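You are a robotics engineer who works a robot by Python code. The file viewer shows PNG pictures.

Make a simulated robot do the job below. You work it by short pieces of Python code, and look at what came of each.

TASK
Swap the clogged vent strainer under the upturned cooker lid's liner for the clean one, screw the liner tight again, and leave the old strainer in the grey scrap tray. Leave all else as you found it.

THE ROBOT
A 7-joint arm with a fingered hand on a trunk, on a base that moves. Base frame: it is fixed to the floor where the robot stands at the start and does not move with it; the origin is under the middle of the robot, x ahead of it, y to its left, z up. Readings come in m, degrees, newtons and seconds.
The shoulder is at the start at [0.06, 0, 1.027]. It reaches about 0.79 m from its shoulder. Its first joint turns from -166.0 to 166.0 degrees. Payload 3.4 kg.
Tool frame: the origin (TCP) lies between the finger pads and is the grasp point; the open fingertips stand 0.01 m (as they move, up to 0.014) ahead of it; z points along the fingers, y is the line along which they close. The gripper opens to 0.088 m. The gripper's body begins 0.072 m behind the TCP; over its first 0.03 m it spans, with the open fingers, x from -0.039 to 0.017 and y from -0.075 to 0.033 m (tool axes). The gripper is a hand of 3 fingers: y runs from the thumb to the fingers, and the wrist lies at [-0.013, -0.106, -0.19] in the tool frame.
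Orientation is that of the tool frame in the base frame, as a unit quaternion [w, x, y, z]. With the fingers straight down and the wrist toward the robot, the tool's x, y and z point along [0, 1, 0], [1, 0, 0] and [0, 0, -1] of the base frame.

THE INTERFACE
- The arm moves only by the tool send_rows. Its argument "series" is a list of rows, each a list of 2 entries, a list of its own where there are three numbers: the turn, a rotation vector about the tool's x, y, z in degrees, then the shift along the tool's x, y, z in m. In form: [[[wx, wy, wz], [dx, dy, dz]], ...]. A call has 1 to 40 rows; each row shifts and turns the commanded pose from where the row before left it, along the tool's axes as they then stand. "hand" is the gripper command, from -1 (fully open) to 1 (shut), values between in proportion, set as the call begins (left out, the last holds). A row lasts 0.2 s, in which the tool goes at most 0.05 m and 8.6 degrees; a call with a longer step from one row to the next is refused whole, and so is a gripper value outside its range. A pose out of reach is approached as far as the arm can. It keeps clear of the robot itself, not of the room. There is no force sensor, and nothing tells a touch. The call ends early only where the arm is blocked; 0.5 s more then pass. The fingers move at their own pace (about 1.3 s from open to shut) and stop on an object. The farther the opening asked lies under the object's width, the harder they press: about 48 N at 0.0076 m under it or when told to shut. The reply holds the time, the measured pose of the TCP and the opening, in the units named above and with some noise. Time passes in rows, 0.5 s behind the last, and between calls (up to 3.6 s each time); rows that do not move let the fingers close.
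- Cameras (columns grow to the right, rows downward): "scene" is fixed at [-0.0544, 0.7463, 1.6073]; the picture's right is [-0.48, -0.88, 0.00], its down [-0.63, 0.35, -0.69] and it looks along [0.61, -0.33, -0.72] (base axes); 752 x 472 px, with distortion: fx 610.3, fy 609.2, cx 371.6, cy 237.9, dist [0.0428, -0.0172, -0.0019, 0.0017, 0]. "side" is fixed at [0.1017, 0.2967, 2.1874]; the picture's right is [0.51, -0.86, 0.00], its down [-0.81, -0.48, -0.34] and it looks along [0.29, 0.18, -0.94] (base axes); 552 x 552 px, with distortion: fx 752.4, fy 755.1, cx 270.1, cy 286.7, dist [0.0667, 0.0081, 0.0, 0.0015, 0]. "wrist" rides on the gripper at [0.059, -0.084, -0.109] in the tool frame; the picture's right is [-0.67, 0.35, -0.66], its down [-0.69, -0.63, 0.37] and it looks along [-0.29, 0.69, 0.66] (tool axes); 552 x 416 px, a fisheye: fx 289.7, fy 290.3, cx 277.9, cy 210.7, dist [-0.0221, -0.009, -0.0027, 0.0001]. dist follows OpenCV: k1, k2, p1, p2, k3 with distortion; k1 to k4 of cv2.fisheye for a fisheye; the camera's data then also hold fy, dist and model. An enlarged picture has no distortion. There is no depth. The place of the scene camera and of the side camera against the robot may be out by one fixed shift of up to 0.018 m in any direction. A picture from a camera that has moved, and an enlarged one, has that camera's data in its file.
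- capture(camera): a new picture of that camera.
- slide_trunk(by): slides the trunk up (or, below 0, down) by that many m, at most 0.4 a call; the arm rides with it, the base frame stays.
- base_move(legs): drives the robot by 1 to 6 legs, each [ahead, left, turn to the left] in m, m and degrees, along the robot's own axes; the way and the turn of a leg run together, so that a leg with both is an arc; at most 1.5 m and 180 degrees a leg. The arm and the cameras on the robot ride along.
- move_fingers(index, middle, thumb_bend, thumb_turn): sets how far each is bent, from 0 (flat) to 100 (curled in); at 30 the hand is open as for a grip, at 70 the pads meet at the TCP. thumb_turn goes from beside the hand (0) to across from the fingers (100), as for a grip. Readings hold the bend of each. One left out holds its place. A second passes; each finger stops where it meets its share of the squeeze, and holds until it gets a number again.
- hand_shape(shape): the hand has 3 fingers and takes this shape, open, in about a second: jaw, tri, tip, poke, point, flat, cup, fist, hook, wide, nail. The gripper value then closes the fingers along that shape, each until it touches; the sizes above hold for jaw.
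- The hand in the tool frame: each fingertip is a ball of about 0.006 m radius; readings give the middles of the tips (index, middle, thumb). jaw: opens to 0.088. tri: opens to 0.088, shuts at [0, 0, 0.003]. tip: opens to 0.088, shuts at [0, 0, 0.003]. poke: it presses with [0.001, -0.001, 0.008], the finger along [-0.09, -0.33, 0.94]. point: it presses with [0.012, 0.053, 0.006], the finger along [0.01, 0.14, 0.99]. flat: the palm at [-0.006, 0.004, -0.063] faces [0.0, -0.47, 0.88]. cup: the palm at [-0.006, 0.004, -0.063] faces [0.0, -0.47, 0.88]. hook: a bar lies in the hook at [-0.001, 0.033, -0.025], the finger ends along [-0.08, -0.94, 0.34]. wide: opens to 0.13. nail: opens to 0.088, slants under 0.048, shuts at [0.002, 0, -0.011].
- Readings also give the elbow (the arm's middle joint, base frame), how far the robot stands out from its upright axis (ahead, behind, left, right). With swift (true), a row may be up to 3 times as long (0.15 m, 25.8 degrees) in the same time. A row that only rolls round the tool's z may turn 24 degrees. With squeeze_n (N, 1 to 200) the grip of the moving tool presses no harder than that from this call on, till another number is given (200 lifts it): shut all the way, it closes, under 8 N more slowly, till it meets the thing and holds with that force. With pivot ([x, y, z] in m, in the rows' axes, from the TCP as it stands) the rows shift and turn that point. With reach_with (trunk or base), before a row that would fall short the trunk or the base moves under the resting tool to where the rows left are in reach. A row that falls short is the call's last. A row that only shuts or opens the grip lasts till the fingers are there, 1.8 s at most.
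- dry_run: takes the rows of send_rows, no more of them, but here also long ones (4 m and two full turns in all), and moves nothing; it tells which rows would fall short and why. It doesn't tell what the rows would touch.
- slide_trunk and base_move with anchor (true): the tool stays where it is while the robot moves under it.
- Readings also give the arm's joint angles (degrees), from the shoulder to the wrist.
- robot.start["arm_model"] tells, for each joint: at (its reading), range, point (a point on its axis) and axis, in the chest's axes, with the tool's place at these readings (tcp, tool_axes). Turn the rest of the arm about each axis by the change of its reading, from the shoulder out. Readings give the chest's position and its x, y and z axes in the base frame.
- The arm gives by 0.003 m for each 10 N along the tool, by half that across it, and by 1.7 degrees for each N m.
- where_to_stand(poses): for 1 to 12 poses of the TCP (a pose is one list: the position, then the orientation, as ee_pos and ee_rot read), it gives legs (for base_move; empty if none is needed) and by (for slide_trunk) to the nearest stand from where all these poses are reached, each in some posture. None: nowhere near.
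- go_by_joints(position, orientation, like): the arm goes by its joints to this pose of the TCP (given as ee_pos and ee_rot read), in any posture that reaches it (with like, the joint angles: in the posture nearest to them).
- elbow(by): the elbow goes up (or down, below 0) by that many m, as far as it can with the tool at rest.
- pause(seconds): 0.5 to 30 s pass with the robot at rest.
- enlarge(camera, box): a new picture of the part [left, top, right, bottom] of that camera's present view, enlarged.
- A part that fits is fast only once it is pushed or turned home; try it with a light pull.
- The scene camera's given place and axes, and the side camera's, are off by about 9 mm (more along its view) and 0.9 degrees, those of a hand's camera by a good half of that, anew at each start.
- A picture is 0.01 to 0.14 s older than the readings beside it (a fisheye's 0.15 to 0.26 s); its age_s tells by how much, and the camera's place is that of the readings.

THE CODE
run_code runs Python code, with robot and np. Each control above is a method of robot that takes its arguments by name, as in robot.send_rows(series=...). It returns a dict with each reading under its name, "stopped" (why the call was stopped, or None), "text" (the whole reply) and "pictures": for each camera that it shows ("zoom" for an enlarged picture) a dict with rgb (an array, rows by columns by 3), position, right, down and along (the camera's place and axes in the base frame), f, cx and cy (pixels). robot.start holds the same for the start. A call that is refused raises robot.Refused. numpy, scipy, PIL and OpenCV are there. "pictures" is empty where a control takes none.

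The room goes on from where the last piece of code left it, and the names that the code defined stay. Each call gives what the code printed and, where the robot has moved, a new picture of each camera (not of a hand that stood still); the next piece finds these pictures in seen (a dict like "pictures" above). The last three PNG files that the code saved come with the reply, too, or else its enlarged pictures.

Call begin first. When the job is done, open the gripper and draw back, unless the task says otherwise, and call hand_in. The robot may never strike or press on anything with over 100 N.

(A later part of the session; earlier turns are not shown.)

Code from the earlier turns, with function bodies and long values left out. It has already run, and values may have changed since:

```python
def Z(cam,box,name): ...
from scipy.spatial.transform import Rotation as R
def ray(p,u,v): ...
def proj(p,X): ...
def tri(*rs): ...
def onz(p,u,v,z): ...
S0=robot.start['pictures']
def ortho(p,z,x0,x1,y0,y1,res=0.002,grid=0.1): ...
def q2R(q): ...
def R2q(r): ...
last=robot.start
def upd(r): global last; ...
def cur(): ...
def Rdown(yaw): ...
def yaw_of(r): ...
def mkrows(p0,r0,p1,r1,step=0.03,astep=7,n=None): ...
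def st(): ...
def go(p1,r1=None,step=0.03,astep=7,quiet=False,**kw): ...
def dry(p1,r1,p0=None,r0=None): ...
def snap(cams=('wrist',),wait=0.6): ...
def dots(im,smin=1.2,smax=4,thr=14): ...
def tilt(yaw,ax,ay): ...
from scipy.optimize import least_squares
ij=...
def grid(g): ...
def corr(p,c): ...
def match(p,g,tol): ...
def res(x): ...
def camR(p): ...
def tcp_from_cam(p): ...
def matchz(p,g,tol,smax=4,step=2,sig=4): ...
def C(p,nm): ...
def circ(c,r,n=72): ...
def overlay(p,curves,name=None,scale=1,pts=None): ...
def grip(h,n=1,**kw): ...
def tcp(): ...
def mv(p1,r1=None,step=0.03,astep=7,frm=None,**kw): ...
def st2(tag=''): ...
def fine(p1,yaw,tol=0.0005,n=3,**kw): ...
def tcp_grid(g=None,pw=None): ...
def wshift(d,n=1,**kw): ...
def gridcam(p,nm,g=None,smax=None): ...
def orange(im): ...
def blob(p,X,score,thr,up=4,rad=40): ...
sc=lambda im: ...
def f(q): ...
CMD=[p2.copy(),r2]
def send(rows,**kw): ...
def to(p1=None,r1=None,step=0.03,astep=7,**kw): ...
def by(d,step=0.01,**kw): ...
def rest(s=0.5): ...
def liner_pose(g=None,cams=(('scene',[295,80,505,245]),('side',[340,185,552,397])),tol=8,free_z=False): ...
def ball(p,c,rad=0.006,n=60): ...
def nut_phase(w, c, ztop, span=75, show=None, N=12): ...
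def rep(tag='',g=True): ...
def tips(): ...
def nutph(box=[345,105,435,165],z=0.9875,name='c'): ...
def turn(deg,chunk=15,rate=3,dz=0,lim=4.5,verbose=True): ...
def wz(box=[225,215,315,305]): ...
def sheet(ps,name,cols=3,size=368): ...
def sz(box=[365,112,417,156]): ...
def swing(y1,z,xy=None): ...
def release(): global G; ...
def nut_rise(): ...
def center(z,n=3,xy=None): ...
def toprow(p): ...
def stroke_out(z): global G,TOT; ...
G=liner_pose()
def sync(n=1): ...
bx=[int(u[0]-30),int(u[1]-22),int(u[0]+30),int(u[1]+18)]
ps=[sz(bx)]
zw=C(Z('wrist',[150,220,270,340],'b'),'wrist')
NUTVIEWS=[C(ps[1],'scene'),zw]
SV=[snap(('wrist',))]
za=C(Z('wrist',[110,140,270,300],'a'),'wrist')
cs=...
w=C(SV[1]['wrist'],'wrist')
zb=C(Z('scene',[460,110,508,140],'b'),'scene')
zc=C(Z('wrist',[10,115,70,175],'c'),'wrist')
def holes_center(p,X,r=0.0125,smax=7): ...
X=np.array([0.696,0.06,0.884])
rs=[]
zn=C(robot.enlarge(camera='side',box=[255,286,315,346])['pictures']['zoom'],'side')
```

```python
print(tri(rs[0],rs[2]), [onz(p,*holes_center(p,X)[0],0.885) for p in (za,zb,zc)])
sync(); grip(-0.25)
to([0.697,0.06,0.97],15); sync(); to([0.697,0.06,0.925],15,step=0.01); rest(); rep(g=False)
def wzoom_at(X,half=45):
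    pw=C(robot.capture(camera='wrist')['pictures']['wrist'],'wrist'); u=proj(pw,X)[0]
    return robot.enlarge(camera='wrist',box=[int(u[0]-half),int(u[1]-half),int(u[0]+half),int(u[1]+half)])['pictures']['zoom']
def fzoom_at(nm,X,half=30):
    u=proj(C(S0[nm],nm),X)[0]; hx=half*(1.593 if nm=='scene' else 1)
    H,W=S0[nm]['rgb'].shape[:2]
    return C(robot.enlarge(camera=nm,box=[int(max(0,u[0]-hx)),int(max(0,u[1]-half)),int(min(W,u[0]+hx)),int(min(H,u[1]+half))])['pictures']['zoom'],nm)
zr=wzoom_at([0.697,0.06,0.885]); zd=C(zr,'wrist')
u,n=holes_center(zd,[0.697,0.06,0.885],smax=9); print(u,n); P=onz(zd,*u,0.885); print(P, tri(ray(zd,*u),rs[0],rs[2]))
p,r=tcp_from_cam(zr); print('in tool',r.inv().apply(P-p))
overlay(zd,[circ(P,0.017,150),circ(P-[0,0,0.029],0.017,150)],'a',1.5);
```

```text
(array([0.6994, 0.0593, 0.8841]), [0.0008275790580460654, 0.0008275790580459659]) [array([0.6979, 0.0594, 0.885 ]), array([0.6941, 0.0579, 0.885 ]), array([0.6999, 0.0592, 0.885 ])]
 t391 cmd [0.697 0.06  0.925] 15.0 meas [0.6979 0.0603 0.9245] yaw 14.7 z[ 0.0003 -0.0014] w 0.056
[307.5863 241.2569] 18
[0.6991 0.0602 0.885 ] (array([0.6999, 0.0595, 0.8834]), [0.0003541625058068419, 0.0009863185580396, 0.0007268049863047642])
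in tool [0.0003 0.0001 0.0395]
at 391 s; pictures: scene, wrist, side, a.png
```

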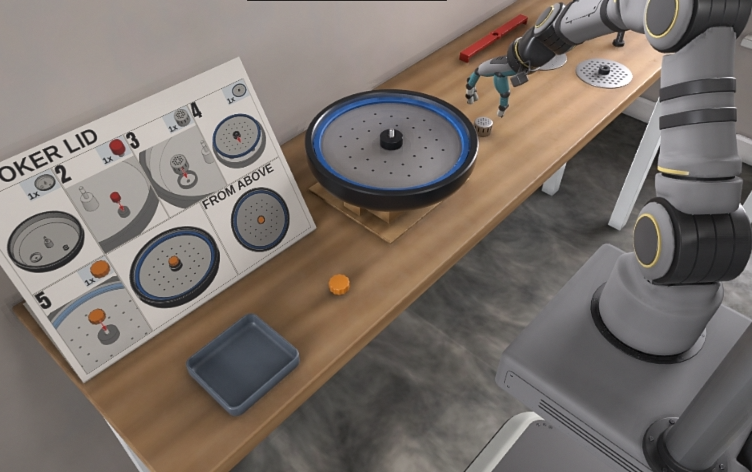

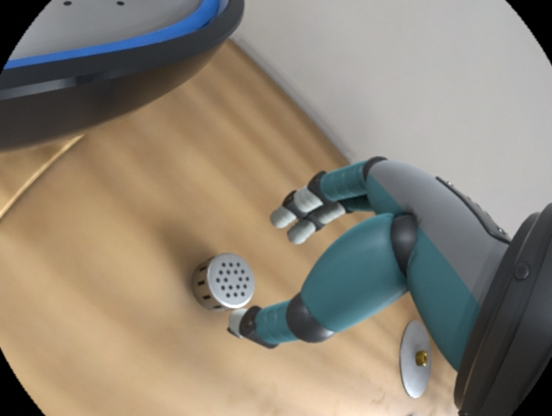

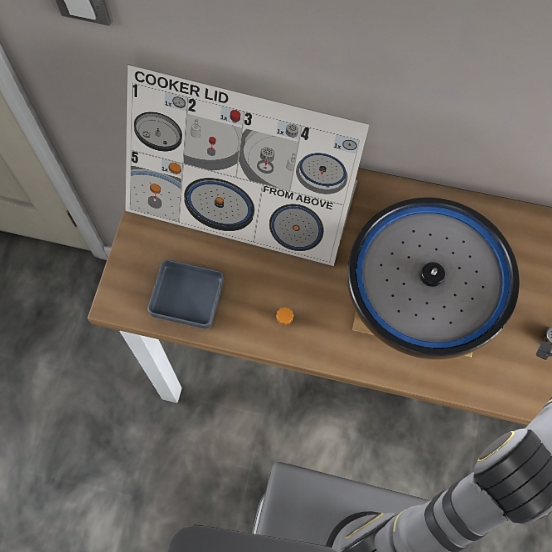

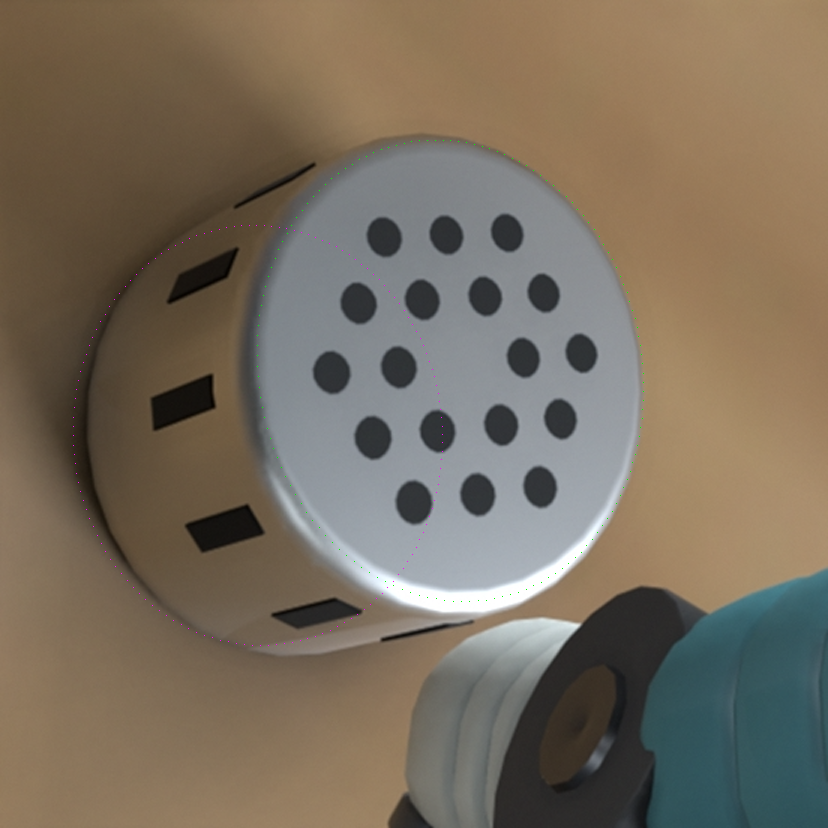

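```python
def tshift(d,step=0.005,**kw):
    return to(CMD[0]+CMD[1].apply(d),step=step,**kw)
hx=np.array([(i+0.5*j,j*np.sqrt(3)/2) for i in range(-3,4) for j in range(-3,4) if 0.5<np.hypot(i+0.5*j,j*np.sqrt(3)/2)<2.05]); print(len(hx))
def strainer_fit(p,X,pitch=None,smax=12,rmax=0.0135):
    # returns centre of top, axis (up) ; if pitch is None, z is fixed and pitch free
    D=dots(p['rgb'],smax=smax); P=np.array([onz(p,u,v,X[2]) for u,v in D])
    c=np.array(X[:2])
    for i in range(4):
        k=np.linalg.norm(P[:,:2]-c,axis=1)<rmax; c=P[k,:2].mean(0)
    Q=P[k,:2]-c; D=D[k]; best=None; pp=pitch or 0.0056
    for a in np.radians(np.arange(0,60,1)):
        Mx=hx@np.array([[np.cos(a),np.sin(a)],[-np.sin(a),np.cos(a)]])*pp
        for dx in (-0.002,-0.001,0,0.001,0.002):
          for dy in (-0.002,-0.001,0,0.001,0.002):
            d=np.linalg.norm(Q[:,None]-[dx,dy]-Mx[None],axis=2); s=np.minimum(d.min(1),0.002).sum()
            if best is None or s<best[0]: best=(s,a,d.argmin(1),d.min(1)<0.002,dx,dy)
    idx=best[2][best[3]]; D=D[best[3]]
    def pts(q): return (R.from_rotvec([q[4],q[5],0])*R.from_rotvec([0,0,q[3]])).apply(np.c_[hx[idx]*(pitch or q[2]),np.zeros(len(idx))])+[q[0],q[1],q[2] if pitch else X[2]]
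    s=least_squares(lambda q:(proj(p,pts(q))-D).ravel(),[c[0]+best[4],c[1]+best[5],X[2] if pitch else pp,best[1],0,0],x_scale=[.001,.001,.001,.1,.1,.1],loss='soft_l1',f_scale=0.3)
    q=s.x; return q[:3],R.from_rotvec([q[4],q[5],0]).apply([0,0,1]),len(idx),np.std(s.fun)
print(strainer_fit(zd,[0.6999,0.0597,0.883]))
print(strainer_fit(za,[0.6999,0.0597,0.883],smax=7))
tshift([0,0.0008,0.045],step=0.006); rest(); rep(g=False)
grip(1,n=3,squeeze_n=8); rest(); print(tips())
ps=[wz([215,205,325,315]),fzoom_at('scene',[0.7,0.06,0.88],22)]
by([0,0,0.03],step=0.004); rest(); print(tips())
ps+=[wz([215,205,325,315]),fzoom_at('scene',[0.7,0.06,0.90],22)]
sheet([ps[0],ps[2]],'a',cols=2,size=500); sheet([ps[1],ps[3]],'b',cols=2,size=560)
```

```text
18
(array([0.7004, 0.0597, 0.0056]), array([0.0042, 0.0034, 1.    ]), 18, np.float64(0.19051683197302768))
(array([0.6992, 0.0591, 0.0056]), array([0.0065, 0.0038, 1.    ]), 18, np.float64(0.08475941902815143))
 t394 cmd [0.6978 0.0602 0.88  ] 15.0 meas [0.6985 0.0601 0.8807] yaw 14.7 z[ 0.0041 -0.0003] w 0.056
[[6.4, 19.0, 3.1], [-6.8, 18.4, 2.2], [0.1, -22.9, 2.5]]
[[6.4, 19.0, 3.1], [-6.8, 18.4, 2.2], [0.1, -22.9, 2.5]]
at 399 s; pictures: scene, wrist, side, a.png, b.png
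```

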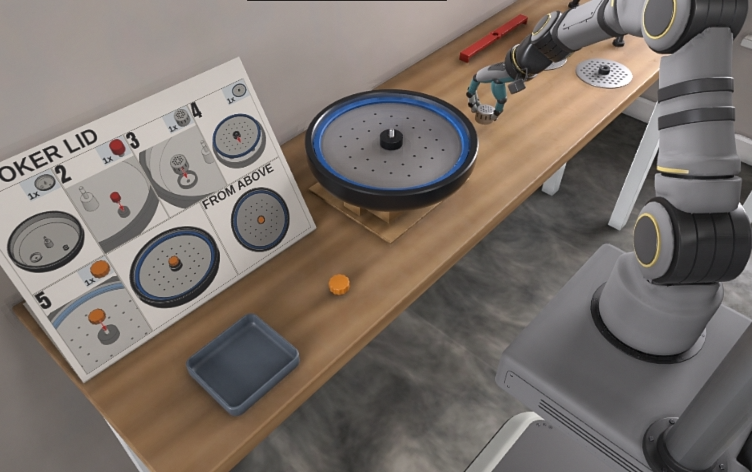

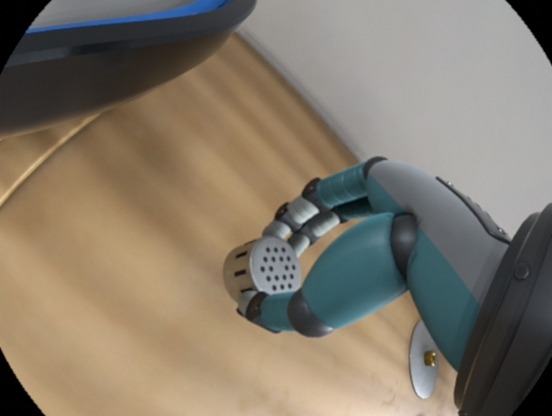

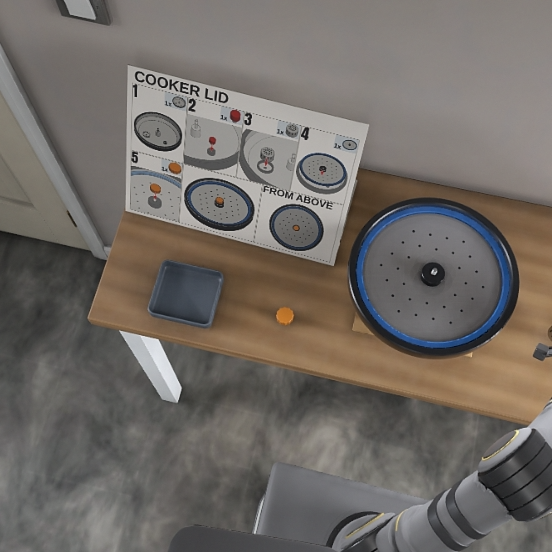

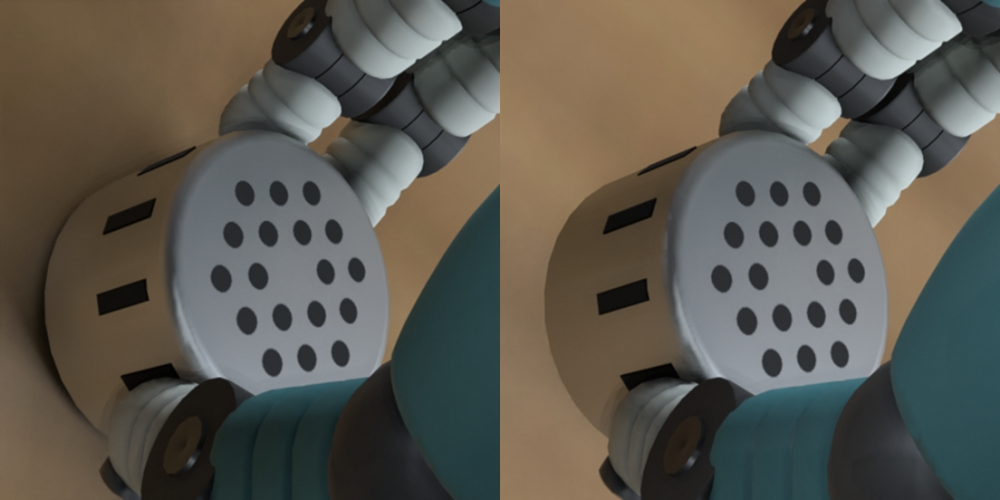

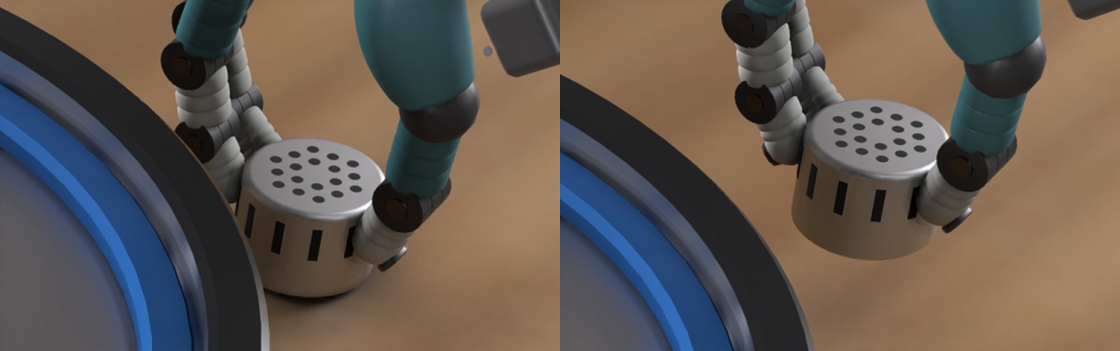

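```python
PITCH=0.00562
def inhand_strainer(guess=[0,-0.001,-0.003]):
    zr=wz([215,205,325,315]); w=C(zr,'wrist'); p,r=tcp_from_cam(zr)
    c,ax,n,e=strainer_fit(w,p+r.apply(guess),pitch=PITCH,smax=10)
    ct,at=r.inv().apply(c-p),r.inv().apply(-ax)
    print('top centre in tool',ct*1000,'axis',at,n,'%.2f'%e); return ct,at
inhand_strainer()
sync(); to([0.69,0.06,1.05],15,step=0.02)
to([0.50,0.33,1.05],25,step=0.03); to([0.465,0.567,1.0],35,step=0.03); rest(); sync()
to([0.465,0.567,0.895],35,step=0.012); rest(); sync(); rep(g=False)
ct,at=inhand_strainer()
to([0.465,0.567,0.8795],35,step=0.002); rest(); rep(g=False); inhand_strainer()
ps=[fzoom_at('scene',[0.465,0.567,0.875],24)]
by([0,0,-0.0015],step=0.0005); rest(); inhand_strainer(); ps.append(fzoom_at('scene',[0.465,0.567,0.875],24))
sheet(ps,'a',cols=2,size=560)
```

```text
top centre in tool [-0.569  -1.5899 -3.782 ] axis [ 0.0399 -0.004   0.9992] 18 0.16
 t410 cmd [0.4643 0.5673 0.8932] 35.2 meas [0.4643 0.5673 0.8932] yaw 35.2 z[-0.0059 -0.0018] w 0.0279
top centre in tool [-0.2654 -1.7765 -3.5641] axis [0.0202 0.0047 0.9998] 18 0.16
 t412 cmd [0.465  0.567  0.8795] 35.0 meas [0.4655 0.5672 0.879 ] yaw 35.2 z[-0.0075 -0.0021] w 0.0284
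top centre in tool [ 0.4834 -1.9051 -3.8993] axis [-0.0074  0.0046  1.    ] 18 0.17
top centre in tool [-0.1074 -1.5592 -4.4918] axis [ 0.0017 -0.0035  1.    ] 18 0.17
at 414 s; pictures: scene, wrist, side, a.png
```

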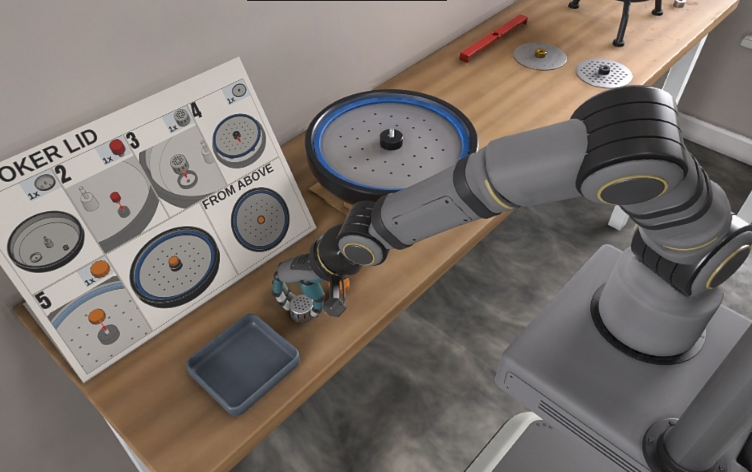

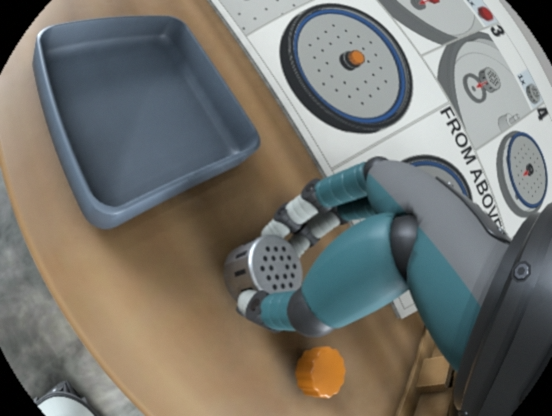

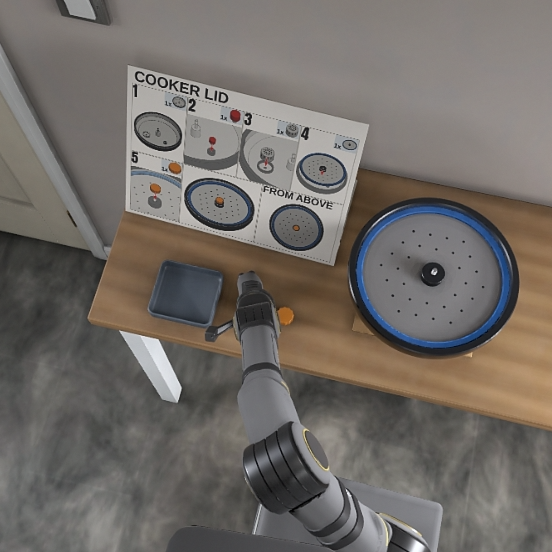

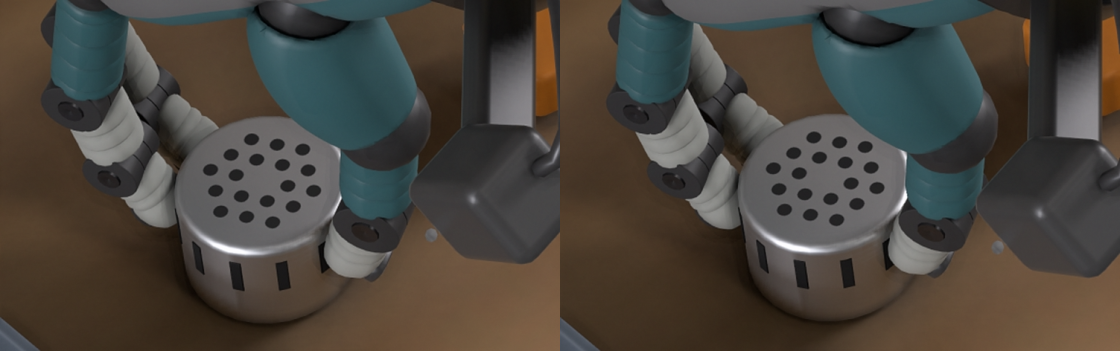

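```python
grip(0.1,n=2); grip(-0.25,n=2); rest()
by([0,0,0.045],step=0.008); rest()
zr=wzoom_at([0.465,0.567,0.883]); CLEAN=strainer_fit(C(zr,'wrist'),[0.465,0.567,0.883],pitch=PITCH,smax=10); print(CLEAN)
sync(); to([0.465,0.55,1.05],35); grip(-0.45)
to([G[0],G[1],1.04],15); rest(); sync()
G=liner_pose(); 
to([G[0],G[1],1.0],15,step=0.01); center(1.0)
za=C(Z('scene',[365,112,417,156],'a'),'scene'); zb=Z('side',[410,250,456,296],'b'); zc=Z('wrist',[160,220,280,340],'c')
print(last['joint angles'],last['elbow'])
```

```text
(array([0.465 , 0.5647, 0.8829]), array([0.0007, 0.0055, 1.    ]), 18, np.float64(0.18680861001313145))
liner shift mm [ 0.029  -0.0121 -0.0157] turn -0.00 tilt [-0.0026 -0.005 ] [30, 15] rms 0.17
  err [-0.0287 -0.0647  1.3782] 25 [0.0007 0.0019]
  err [-0.5246 -0.1789  0.4832] 25 [0.0017 0.002 ]
  err [ 0.4426  0.1465 -0.3224] 24 [0.0013 0.002 ]
[132.7, -20.5, 122.7, 107.0, 38.4, 28.0, -28.9] [0.2604, 0.251, 1.3038]
at 429 s; pictures: scene, wrist, side, a.png, b.png, c.png
```

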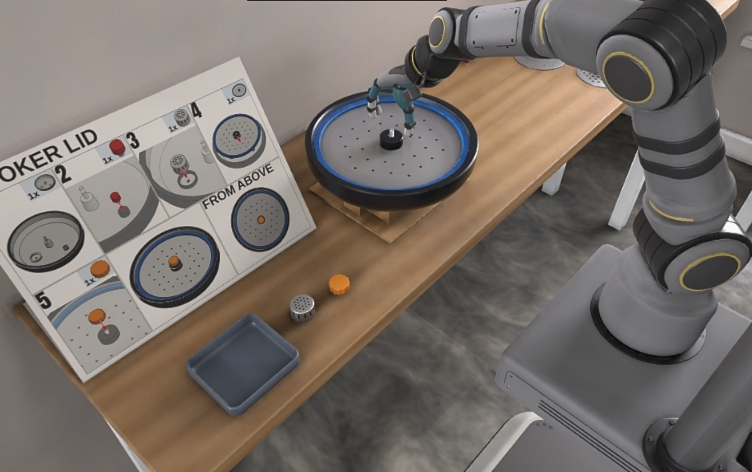

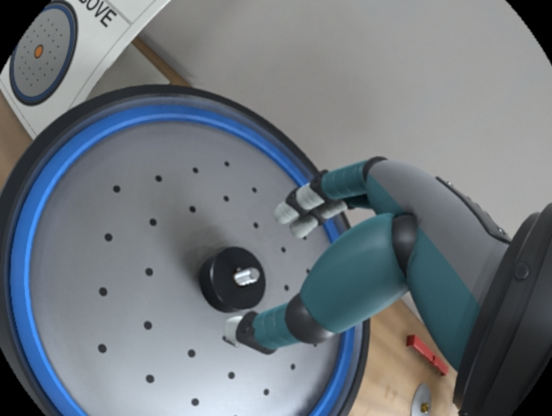

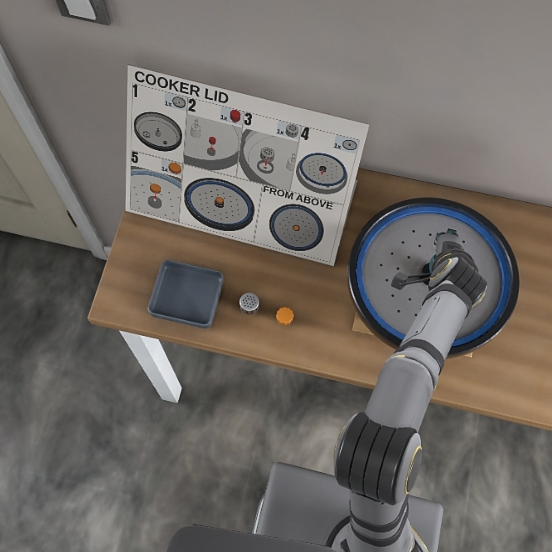

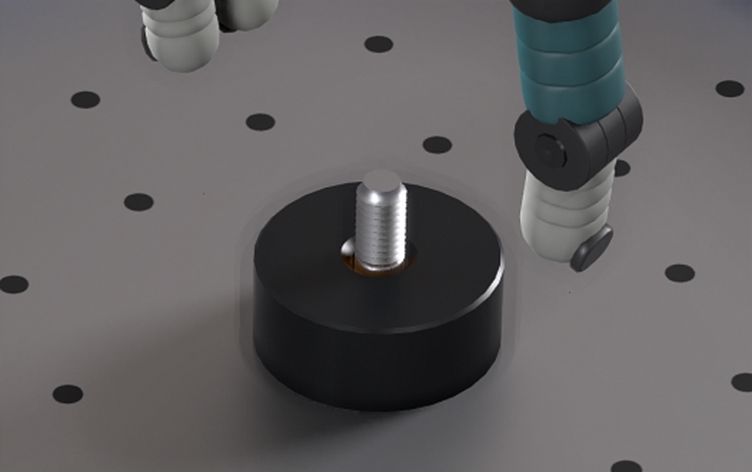

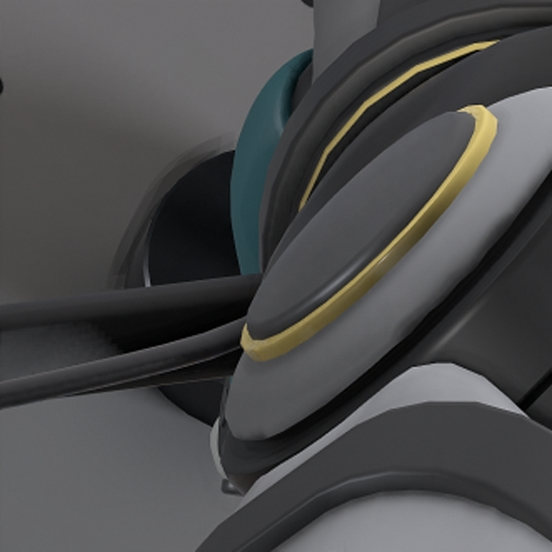

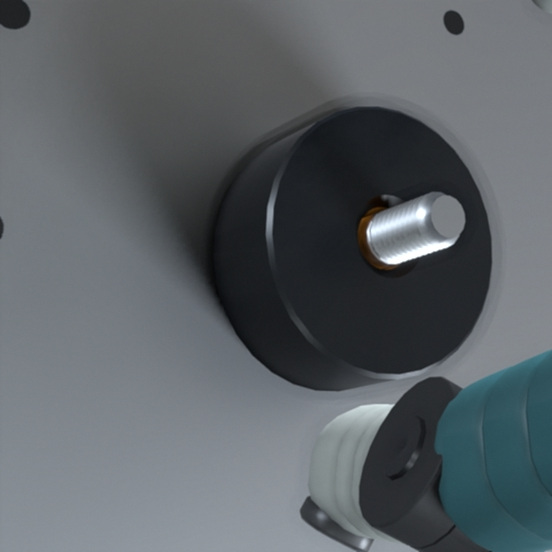

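```python
zcw=gridcam(zc,'wrist',smax=12) if False else C(zc,'wrist')
print('stud top',tri(ray(za,381,181),ray(zcw,447,216)),G[:3])
def neutral(pos,yaw,like=(0,5,0,98,0,42,0)):
    r=upd(robot.go_by_joints(position=[float(a) for a in pos],orientation=R2q(Rdown(yaw)),like=list(like))); rest(); sync(); print(last['joint angles'],last['elbow'],CMD[0])
to([0.62,0.29,1.14],15); neutral([0.62,0.29,1.14],15)
to([G[0],G[1],1.0],15,step=0.02); center(1.0)
to([G[0],G[1],0.9665],15,step=0.005); center(0.9665,n=2); print(last['joint angles'])
za=Z('scene',[355,108,427,162],'a'); zc=Z('wrist',[200,190,340,330],'c')
```

```text
stud top (array([0.6543, 0.3011, 0.9811]), [0.0005728201353760235, 0.0005728201353761242]) [0.6527 0.3017 0.9519]
[38.5, -0.7, 35.1, 96.3, 1.3, 47.4, -1.5] [0.2178, 0.1749, 1.328] [0.6203 0.2896 1.1402]
  err [-1.3012 -1.1223  1.2782] 25 [ 0.0015 -0.0026]
  err [-0.4245  0.4756 -0.2657] 22 [ 0.0008 -0.003 ]
  err [0.8678 1.4477 0.3235] 23 [ 0.0009 -0.0019]
  err [-0.6454 -0.2938  0.5319] 23 [ 0.0006 -0.0017]
[25.4, 17.1, 26.0, 109.4, -23.9, 19.3, 20.1]
at 442 s; pictures: scene, wrist, side, a.png, c.png
```

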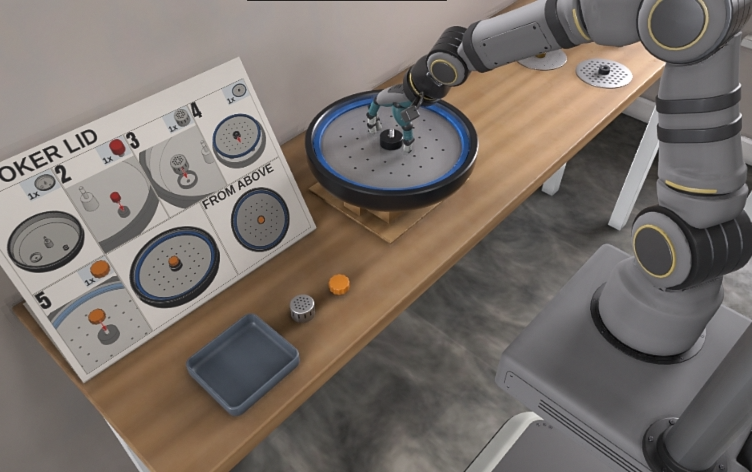

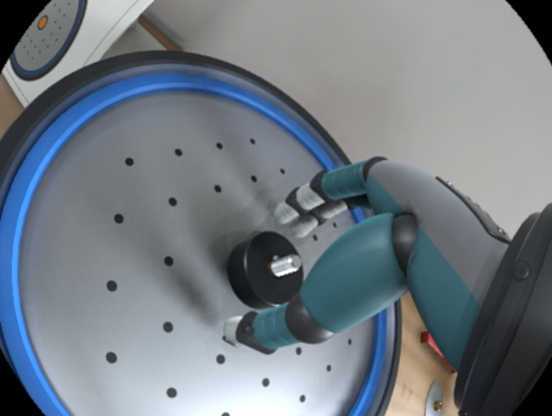

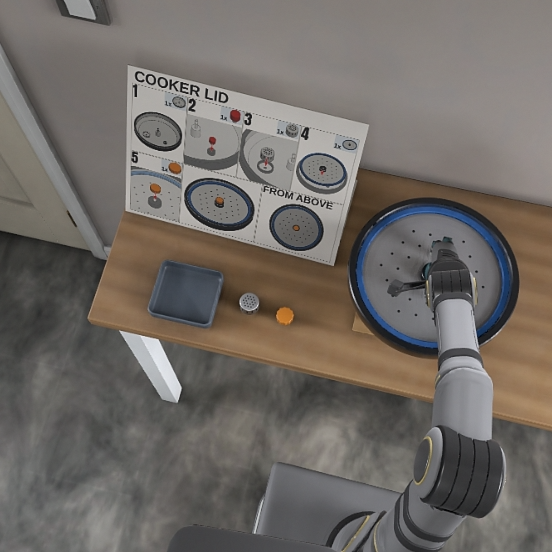

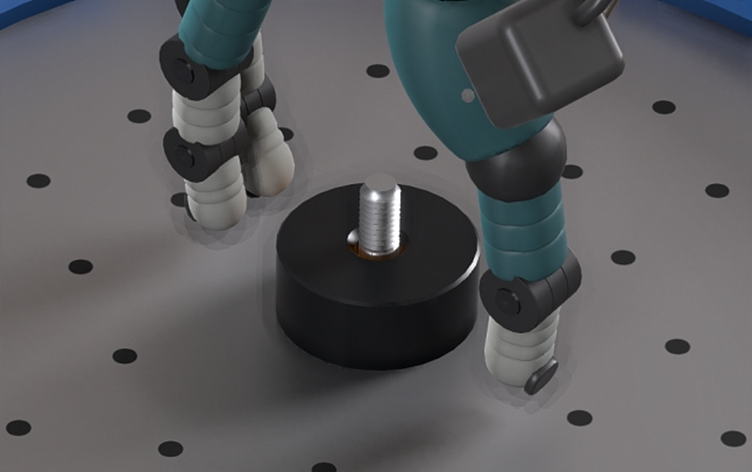

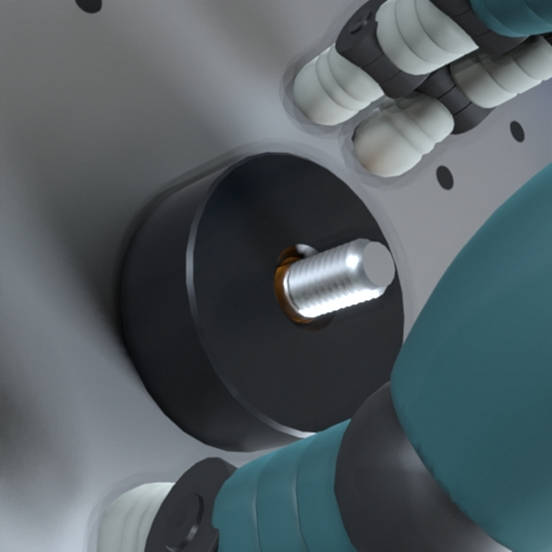

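```python
GP=np.c_[ij*G[4],np.zeros(len(ij))]
def Rg(g): return R.from_rotvec([g[5],g[6],0])*R.from_rotvec([0,0,g[3]])
def fit_liner(w,pl,rl,tol=6):
    D=dots(w['rgb'],smax=3.5)
    U=proj(w,rl.apply(GP)+pl); best=None
    for dx in range(-tol,tol+1,2):
        for dy in range(-tol,tol+1,2):
            d=np.linalg.norm(U[:,None]+[dx,dy]-D[None],axis=2); s=np.exp(-(d.min(1)/5)**2).sum()
            if best is None or s>best[0]: best=(s,d)
    d=best[1]; thr=8
    for it in range(3):
        k=d.min(1)<thr; idx=np.nonzero(k)[0]; DD=D[d.argmin(1)[k]]
        s=least_squares(lambda q:(proj(w,(R.from_rotvec(q[3:])*rl).apply(GP[idx])+pl+q[:3])-DD).ravel(),np.zeros(6),loss='soft_l1',f_scale=0.3,x_scale=[.001]*3+[.01]*3)
        pl=pl+s.x[:3]; rl=R.from_rotvec(s.x[3:])*rl
        d=np.linalg.norm(proj(w,rl.apply(GP)+pl)[:,None]-D[None],axis=2); thr=2.0
    return pl,rl,len(idx),np.std(s.fun)
LT=None
def liner_in_tool(tag='',tol=6):
    global LT
    pw=robot.capture(camera='wrist')['pictures']['wrist']; w=C(pw,'wrist'); p,r=tcp_from_cam(pw)
    pl,rl=(G[:3],Rg(G)) if LT is None else (p+r.apply(LT[0]),r*LT[1])
    pl,rl,n,e=fit_liner(w,pl,rl,tol)
    LT=(r.inv().apply(pl-p),r.inv()*rl)
    print(tag,'in tool mm',LT[0]*1000,'normal(tool)',LT[1].apply([0,0,1])[:2],'| world',pl,'normal',rl.apply([0,0,1])[:2],'n',n,'%.2f'%e)
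    return pl,rl
liner_in_tool('open')
grip(1,n=3,squeeze_n=14); rest(); print(tips()); liner_in_tool('closed')
by([0,0,0.007],step=0.001); rest(); print(tips()); liner_in_tool('lifted')
za=Z('scene',[295,80,505,245],'a'); zc=Z('wrist',[200,190,340,330],'c')
```

```text
open in tool mm [-0.069  -0.7174 14.0308] normal(tool) [0.0012 0.0023] | world [0.652  0.3004 0.9543] normal [-0.0011  0.0084] n 23 0.30
[[6.9, 22.1, 3.8], [-8.3, 22.1, 4.4], [-0.2, -24.2, 2.4]]
closed in tool mm [ 0.3221 -0.5663 14.6746] normal(tool) [0.0006 0.0035] | world [0.6523 0.3007 0.9533] normal [0.0002 0.0081] n 20 0.08
[[8.1, 22.7, 4.1], [-8.4, 21.3, 3.1], [0.5, -22.8, 3.0]]
lifted in tool mm [ 0.5644 -0.4562 15.2215] normal(tool) [0.0012 0.0002] | world [0.6526 0.3029 0.9595] normal [-0.0039  0.0067] n 21 0.30
at 447 s; pictures: scene, wrist, side, a.png, c.png
```

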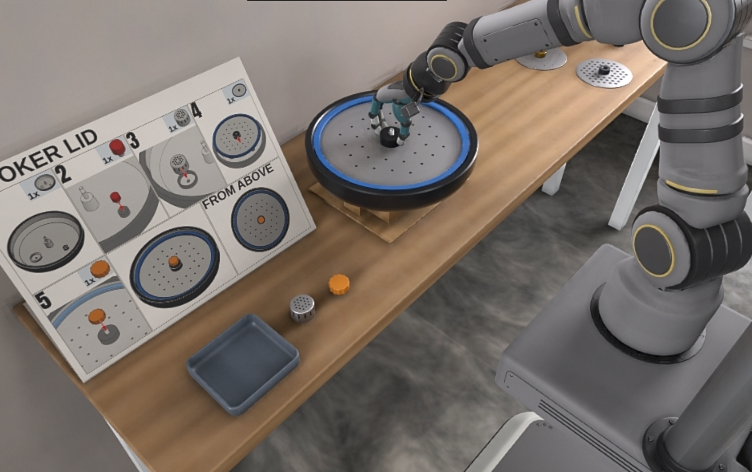

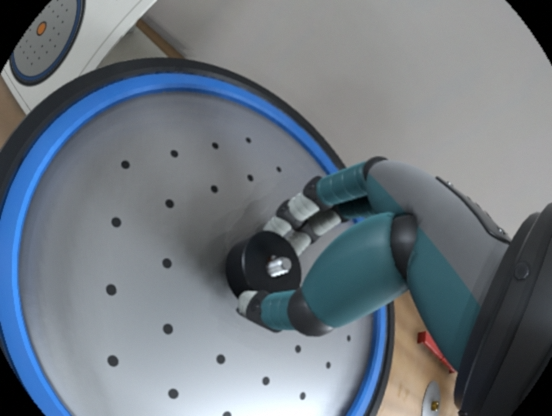

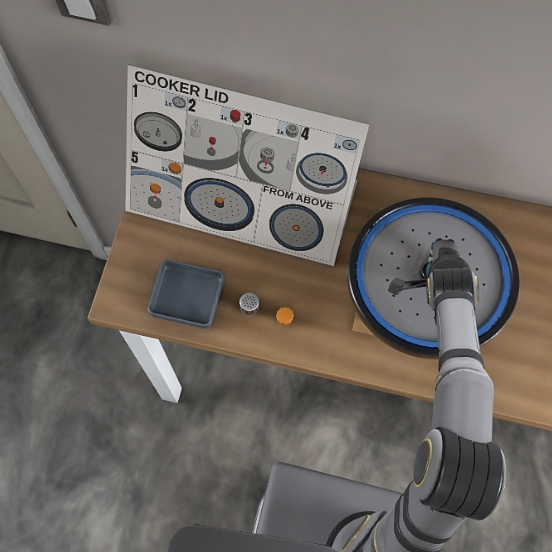

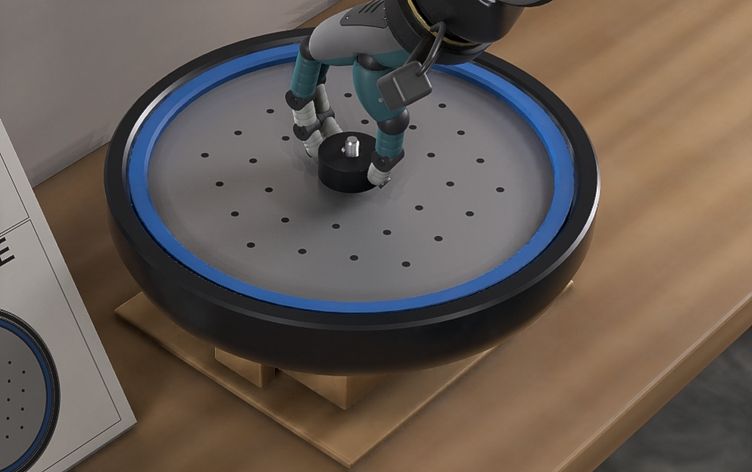

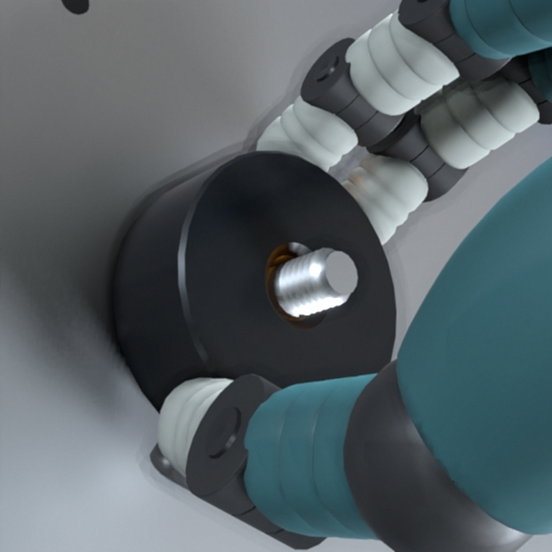

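```python
by([0,0,0.012],step=0.0015); rest(); liner_in_tool('+19')
by([0,0,0.020],step=0.002); rest(); liner_in_tool('+39')
by([0,0,0.035],step=0.004); rest(); liner_in_tool('+74'); print(tips())
za=Z('scene',[295,50,505,215],'a')
```

```text
+19 in tool mm [ 1.0869 -0.6579 15.3641] normal(tool) [-0.0044 -0.0062] | world [0.6515 0.3025 0.9712] normal [-0.0091  0.0001] n 21 0.30
+39 in tool mm [ 2.0086 -0.439  15.4827] normal(tool) [-0.0136  0.0054] | world [0.652  0.3044 0.9912] normal [ 0.004  -0.0071] n 21 0.21
+74 in tool mm [ 1.9457 -0.3472 15.4986] normal(tool) [-0.0131  0.0088] | world [0.6504 0.3044 1.0281] normal [ 0.0084 -0.0045] n 21 0.22
[[7.0, 21.6, 3.4], [-7.4, 21.7, 4.5], [0.3, -23.2, 2.4]]
at 455 s; pictures: scene, wrist, side, a.png
```

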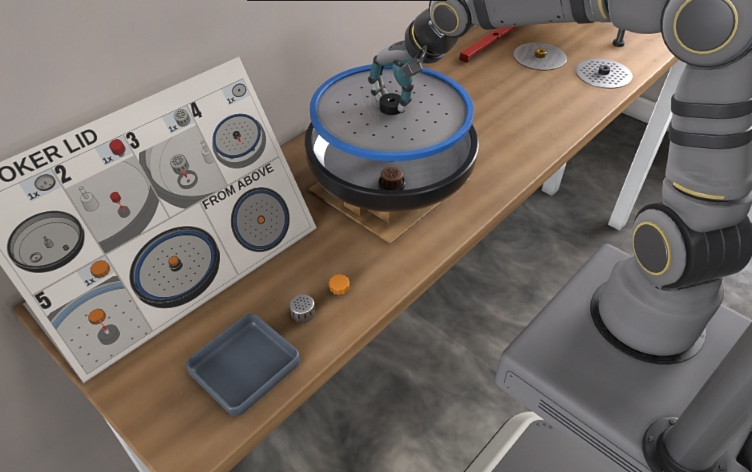

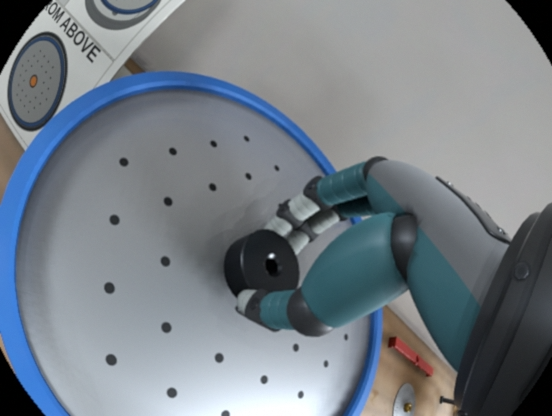

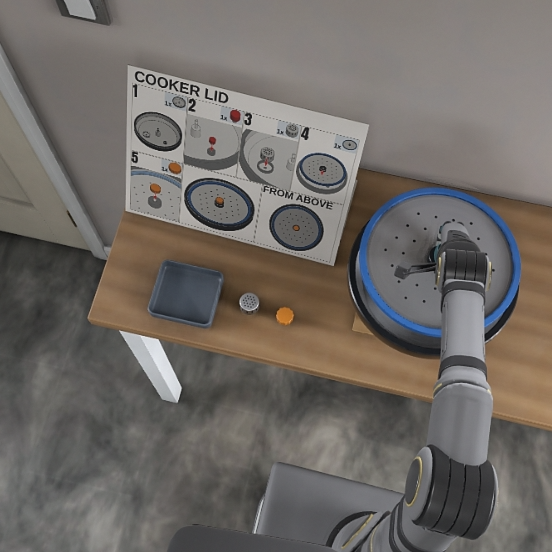

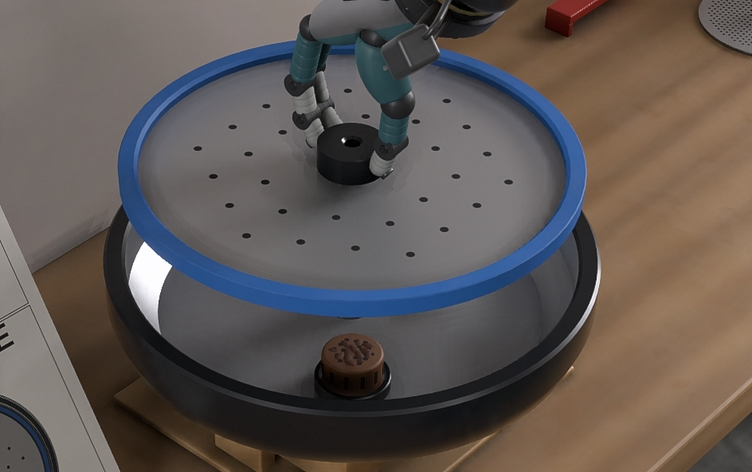

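```python
def smooth(p1,r1=None,vmax=0.015,amax=4,**kw):
    p0,r0=CMD[0].copy(),CMD[1]; p1=np.array(p1,float)
    if r1 is None: r1=r0
    elif not isinstance(r1,R): r1=Rdown(r1)
    w=(r0.inv()*r1).as_rotvec()
    n=int(max(3,np.ceil(1.57*np.linalg.norm(p1-p0)/vmax),np.ceil(1.57*np.degrees(np.linalg.norm(w))/amax))); n=min(n,40)
    s=(1-np.cos(np.linspace(0,np.pi,n+1)))/2; rows=[]; r=r0
    for a in np.diff(s):
        rows.append([[float(x) for x in np.degrees(w*a)],[float(x) for x in r.inv().apply((p1-p0)*a)]]); r=r*R.from_rotvec(w*a)
    return send(rows,**kw)
sync()
print(dry([0.735,-0.035,0.872],-10))
smooth([0.735,-0.035,1.04],-10); rest(); liner_in_tool('over'); sync()
smooth([0.735,-0.035,0.895],-10,vmax=0.01); rest(); liner_in_tool('low'); sync()
za=Z('scene',[410,30,620,170],'a')
```

```text
every row is in reach
fingertips at the last pose, as now bent (base frame): [[0.758, -0.032, 0.868], [0.756, -0.046, 0.867], [0.713, -0.03, 0.869]]
over in tool mm [ 1.9514 -0.4286 15.5211] normal(tool) [-0.0134  0.0167] | world [ 0.7354 -0.035   1.0211] normal [ 0.0131 -0.0254] n 19 0.25
low in tool mm [ 1.7834 -0.7646 15.6451] normal(tool) [0.0166 0.0146] | world [ 0.7353 -0.0323  0.8789] normal [0.0166 0.0162] n 20 0.31
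at 469 s; pictures: scene, wrist, side, a.png
```

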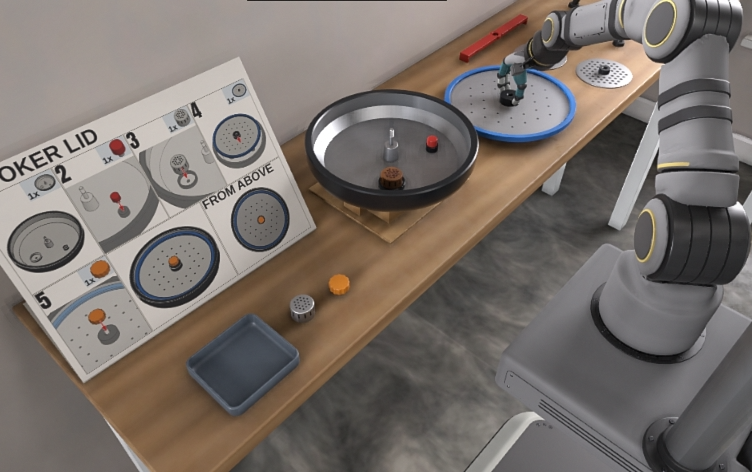

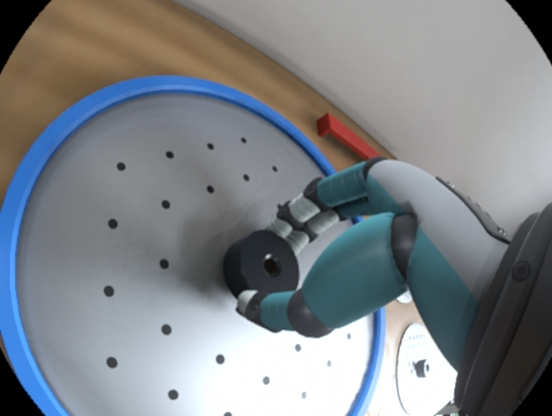

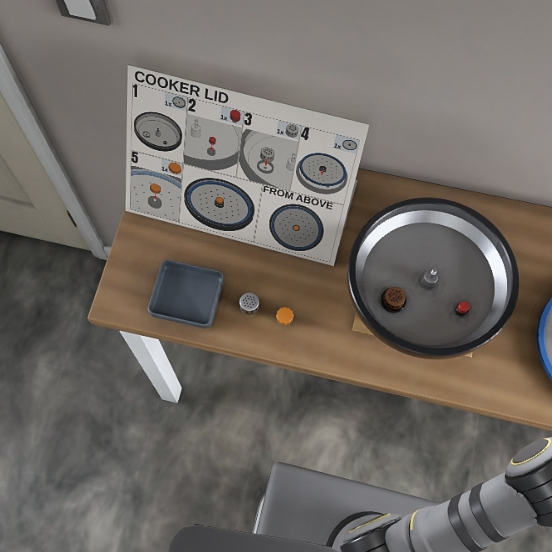

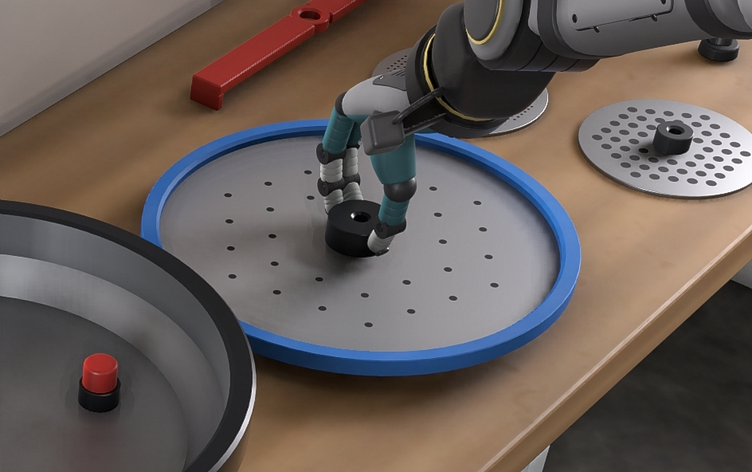

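```python
by([0,0,-0.012],step=0.002); rest(); liner_in_tool('-12')
for i in range(4):
    by([0,0,-0.002],step=0.001); rest(); pl,rl=liner_in_tool('step'); print('   ',CMD[0],cur()[0])
    if LT[0][2]<0.0149: break
za=Z('scene',[410,30,620,170],'a')
```

```text
-12 in tool mm [ 1.229  -0.715  15.7614] normal(tool) [0.0224 0.0086] | world [ 0.736  -0.0333  0.8669] normal [0.01   0.0222] n 19 0.07
step in tool mm [ 1.5448 -0.5576 15.7336] normal(tool) [0.0197 0.0101] | world [ 0.7363 -0.033   0.8652] normal [0.0118 0.0188] n 19 0.27
    [ 0.7358 -0.0342  0.8808] [ 0.7372 -0.0343  0.8826]
step in tool mm [ 1.7081 -0.5887 15.4755] normal(tool) [0.0044 0.0044] | world [ 0.7365 -0.0325  0.8632] normal [0.0026 0.0058] n 19 0.27
    [ 0.7358 -0.0342  0.8788] [ 0.7373 -0.033   0.8792]
step in tool mm [ 1.7896 -0.6207 15.1117] normal(tool) [0.0057 0.0036] | world [ 0.7361 -0.032   0.8627] normal [0.0018 0.0061] n 19 0.28
    [ 0.7358 -0.0342  0.8768] [ 0.7373 -0.0331  0.8788]
step in tool mm [ 1.8896 -0.5716 14.5215] normal(tool) [0.0056 0.0053] | world [ 0.7369 -0.0317  0.8629] normal [0.0014 0.0082] n 19 0.28
    [ 0.7358 -0.0342  0.8748] [ 0.7362 -0.0334  0.8787]
at 477 s; pictures: scene, wrist, side, a.png
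```

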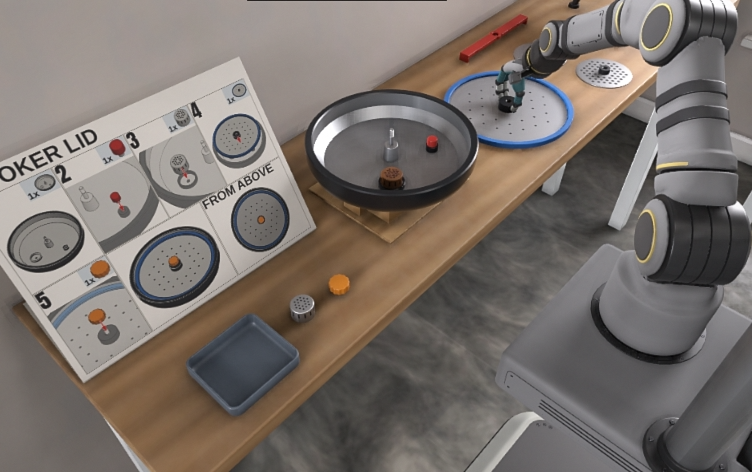

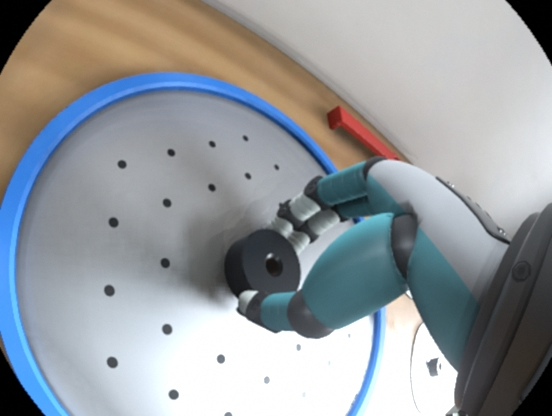

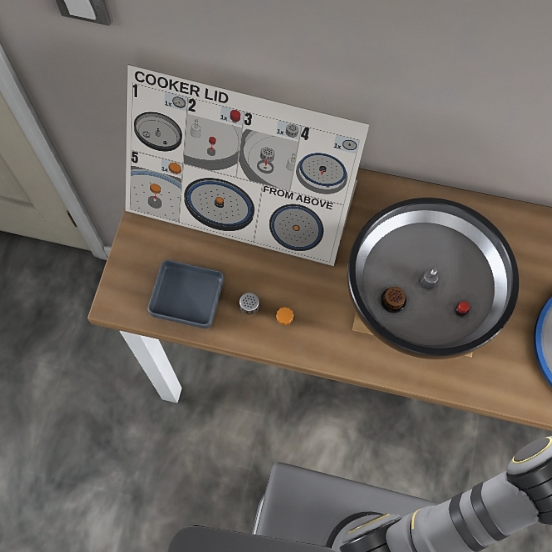

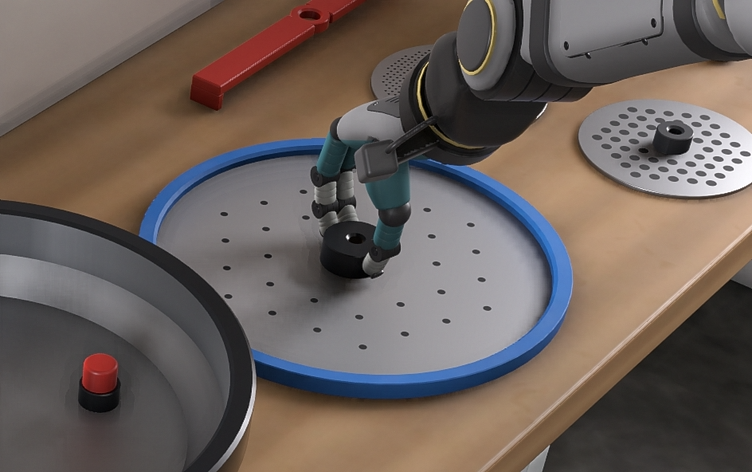

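```python
by([0,0,0.003],step=0.001); grip(0,n=2); grip(-0.4,n=2); rest(); PARK=liner_in_tool('released')
by([0,0,0.03],step=0.005); sync(); to([0.72,-0.02,1.06],-10,step=0.025)
za=C(Z('scene',[345,115,455,200],'a'),'scene'); zb=C(Z('side',[372,240,482,350],'b'),'side')
zo1=C(Z('scene',[368,160,416,196],'c'),'scene'); zo2=C(robot.enlarge(camera='side',box=[371,277,417,323])['pictures']['zoom'],'side')
zst1=C(robot.enlarge(camera='scene',box=[362,122,422,166])['pictures']['zoom'],'scene'); zst2=C(robot.enlarge(camera='side',box=[407,254,453,300])['pictures']['zoom'],'side')
```

```text
released in tool mm [ 2.182  -0.3797 14.0506] normal(tool) [0.0063 0.002 ] | world [ 0.7362 -0.0325  0.8624] normal [0.0004 0.0058] n 21 0.37
at 485 s; pictures: scene, wrist, side, a.png, b.png, c.png
```

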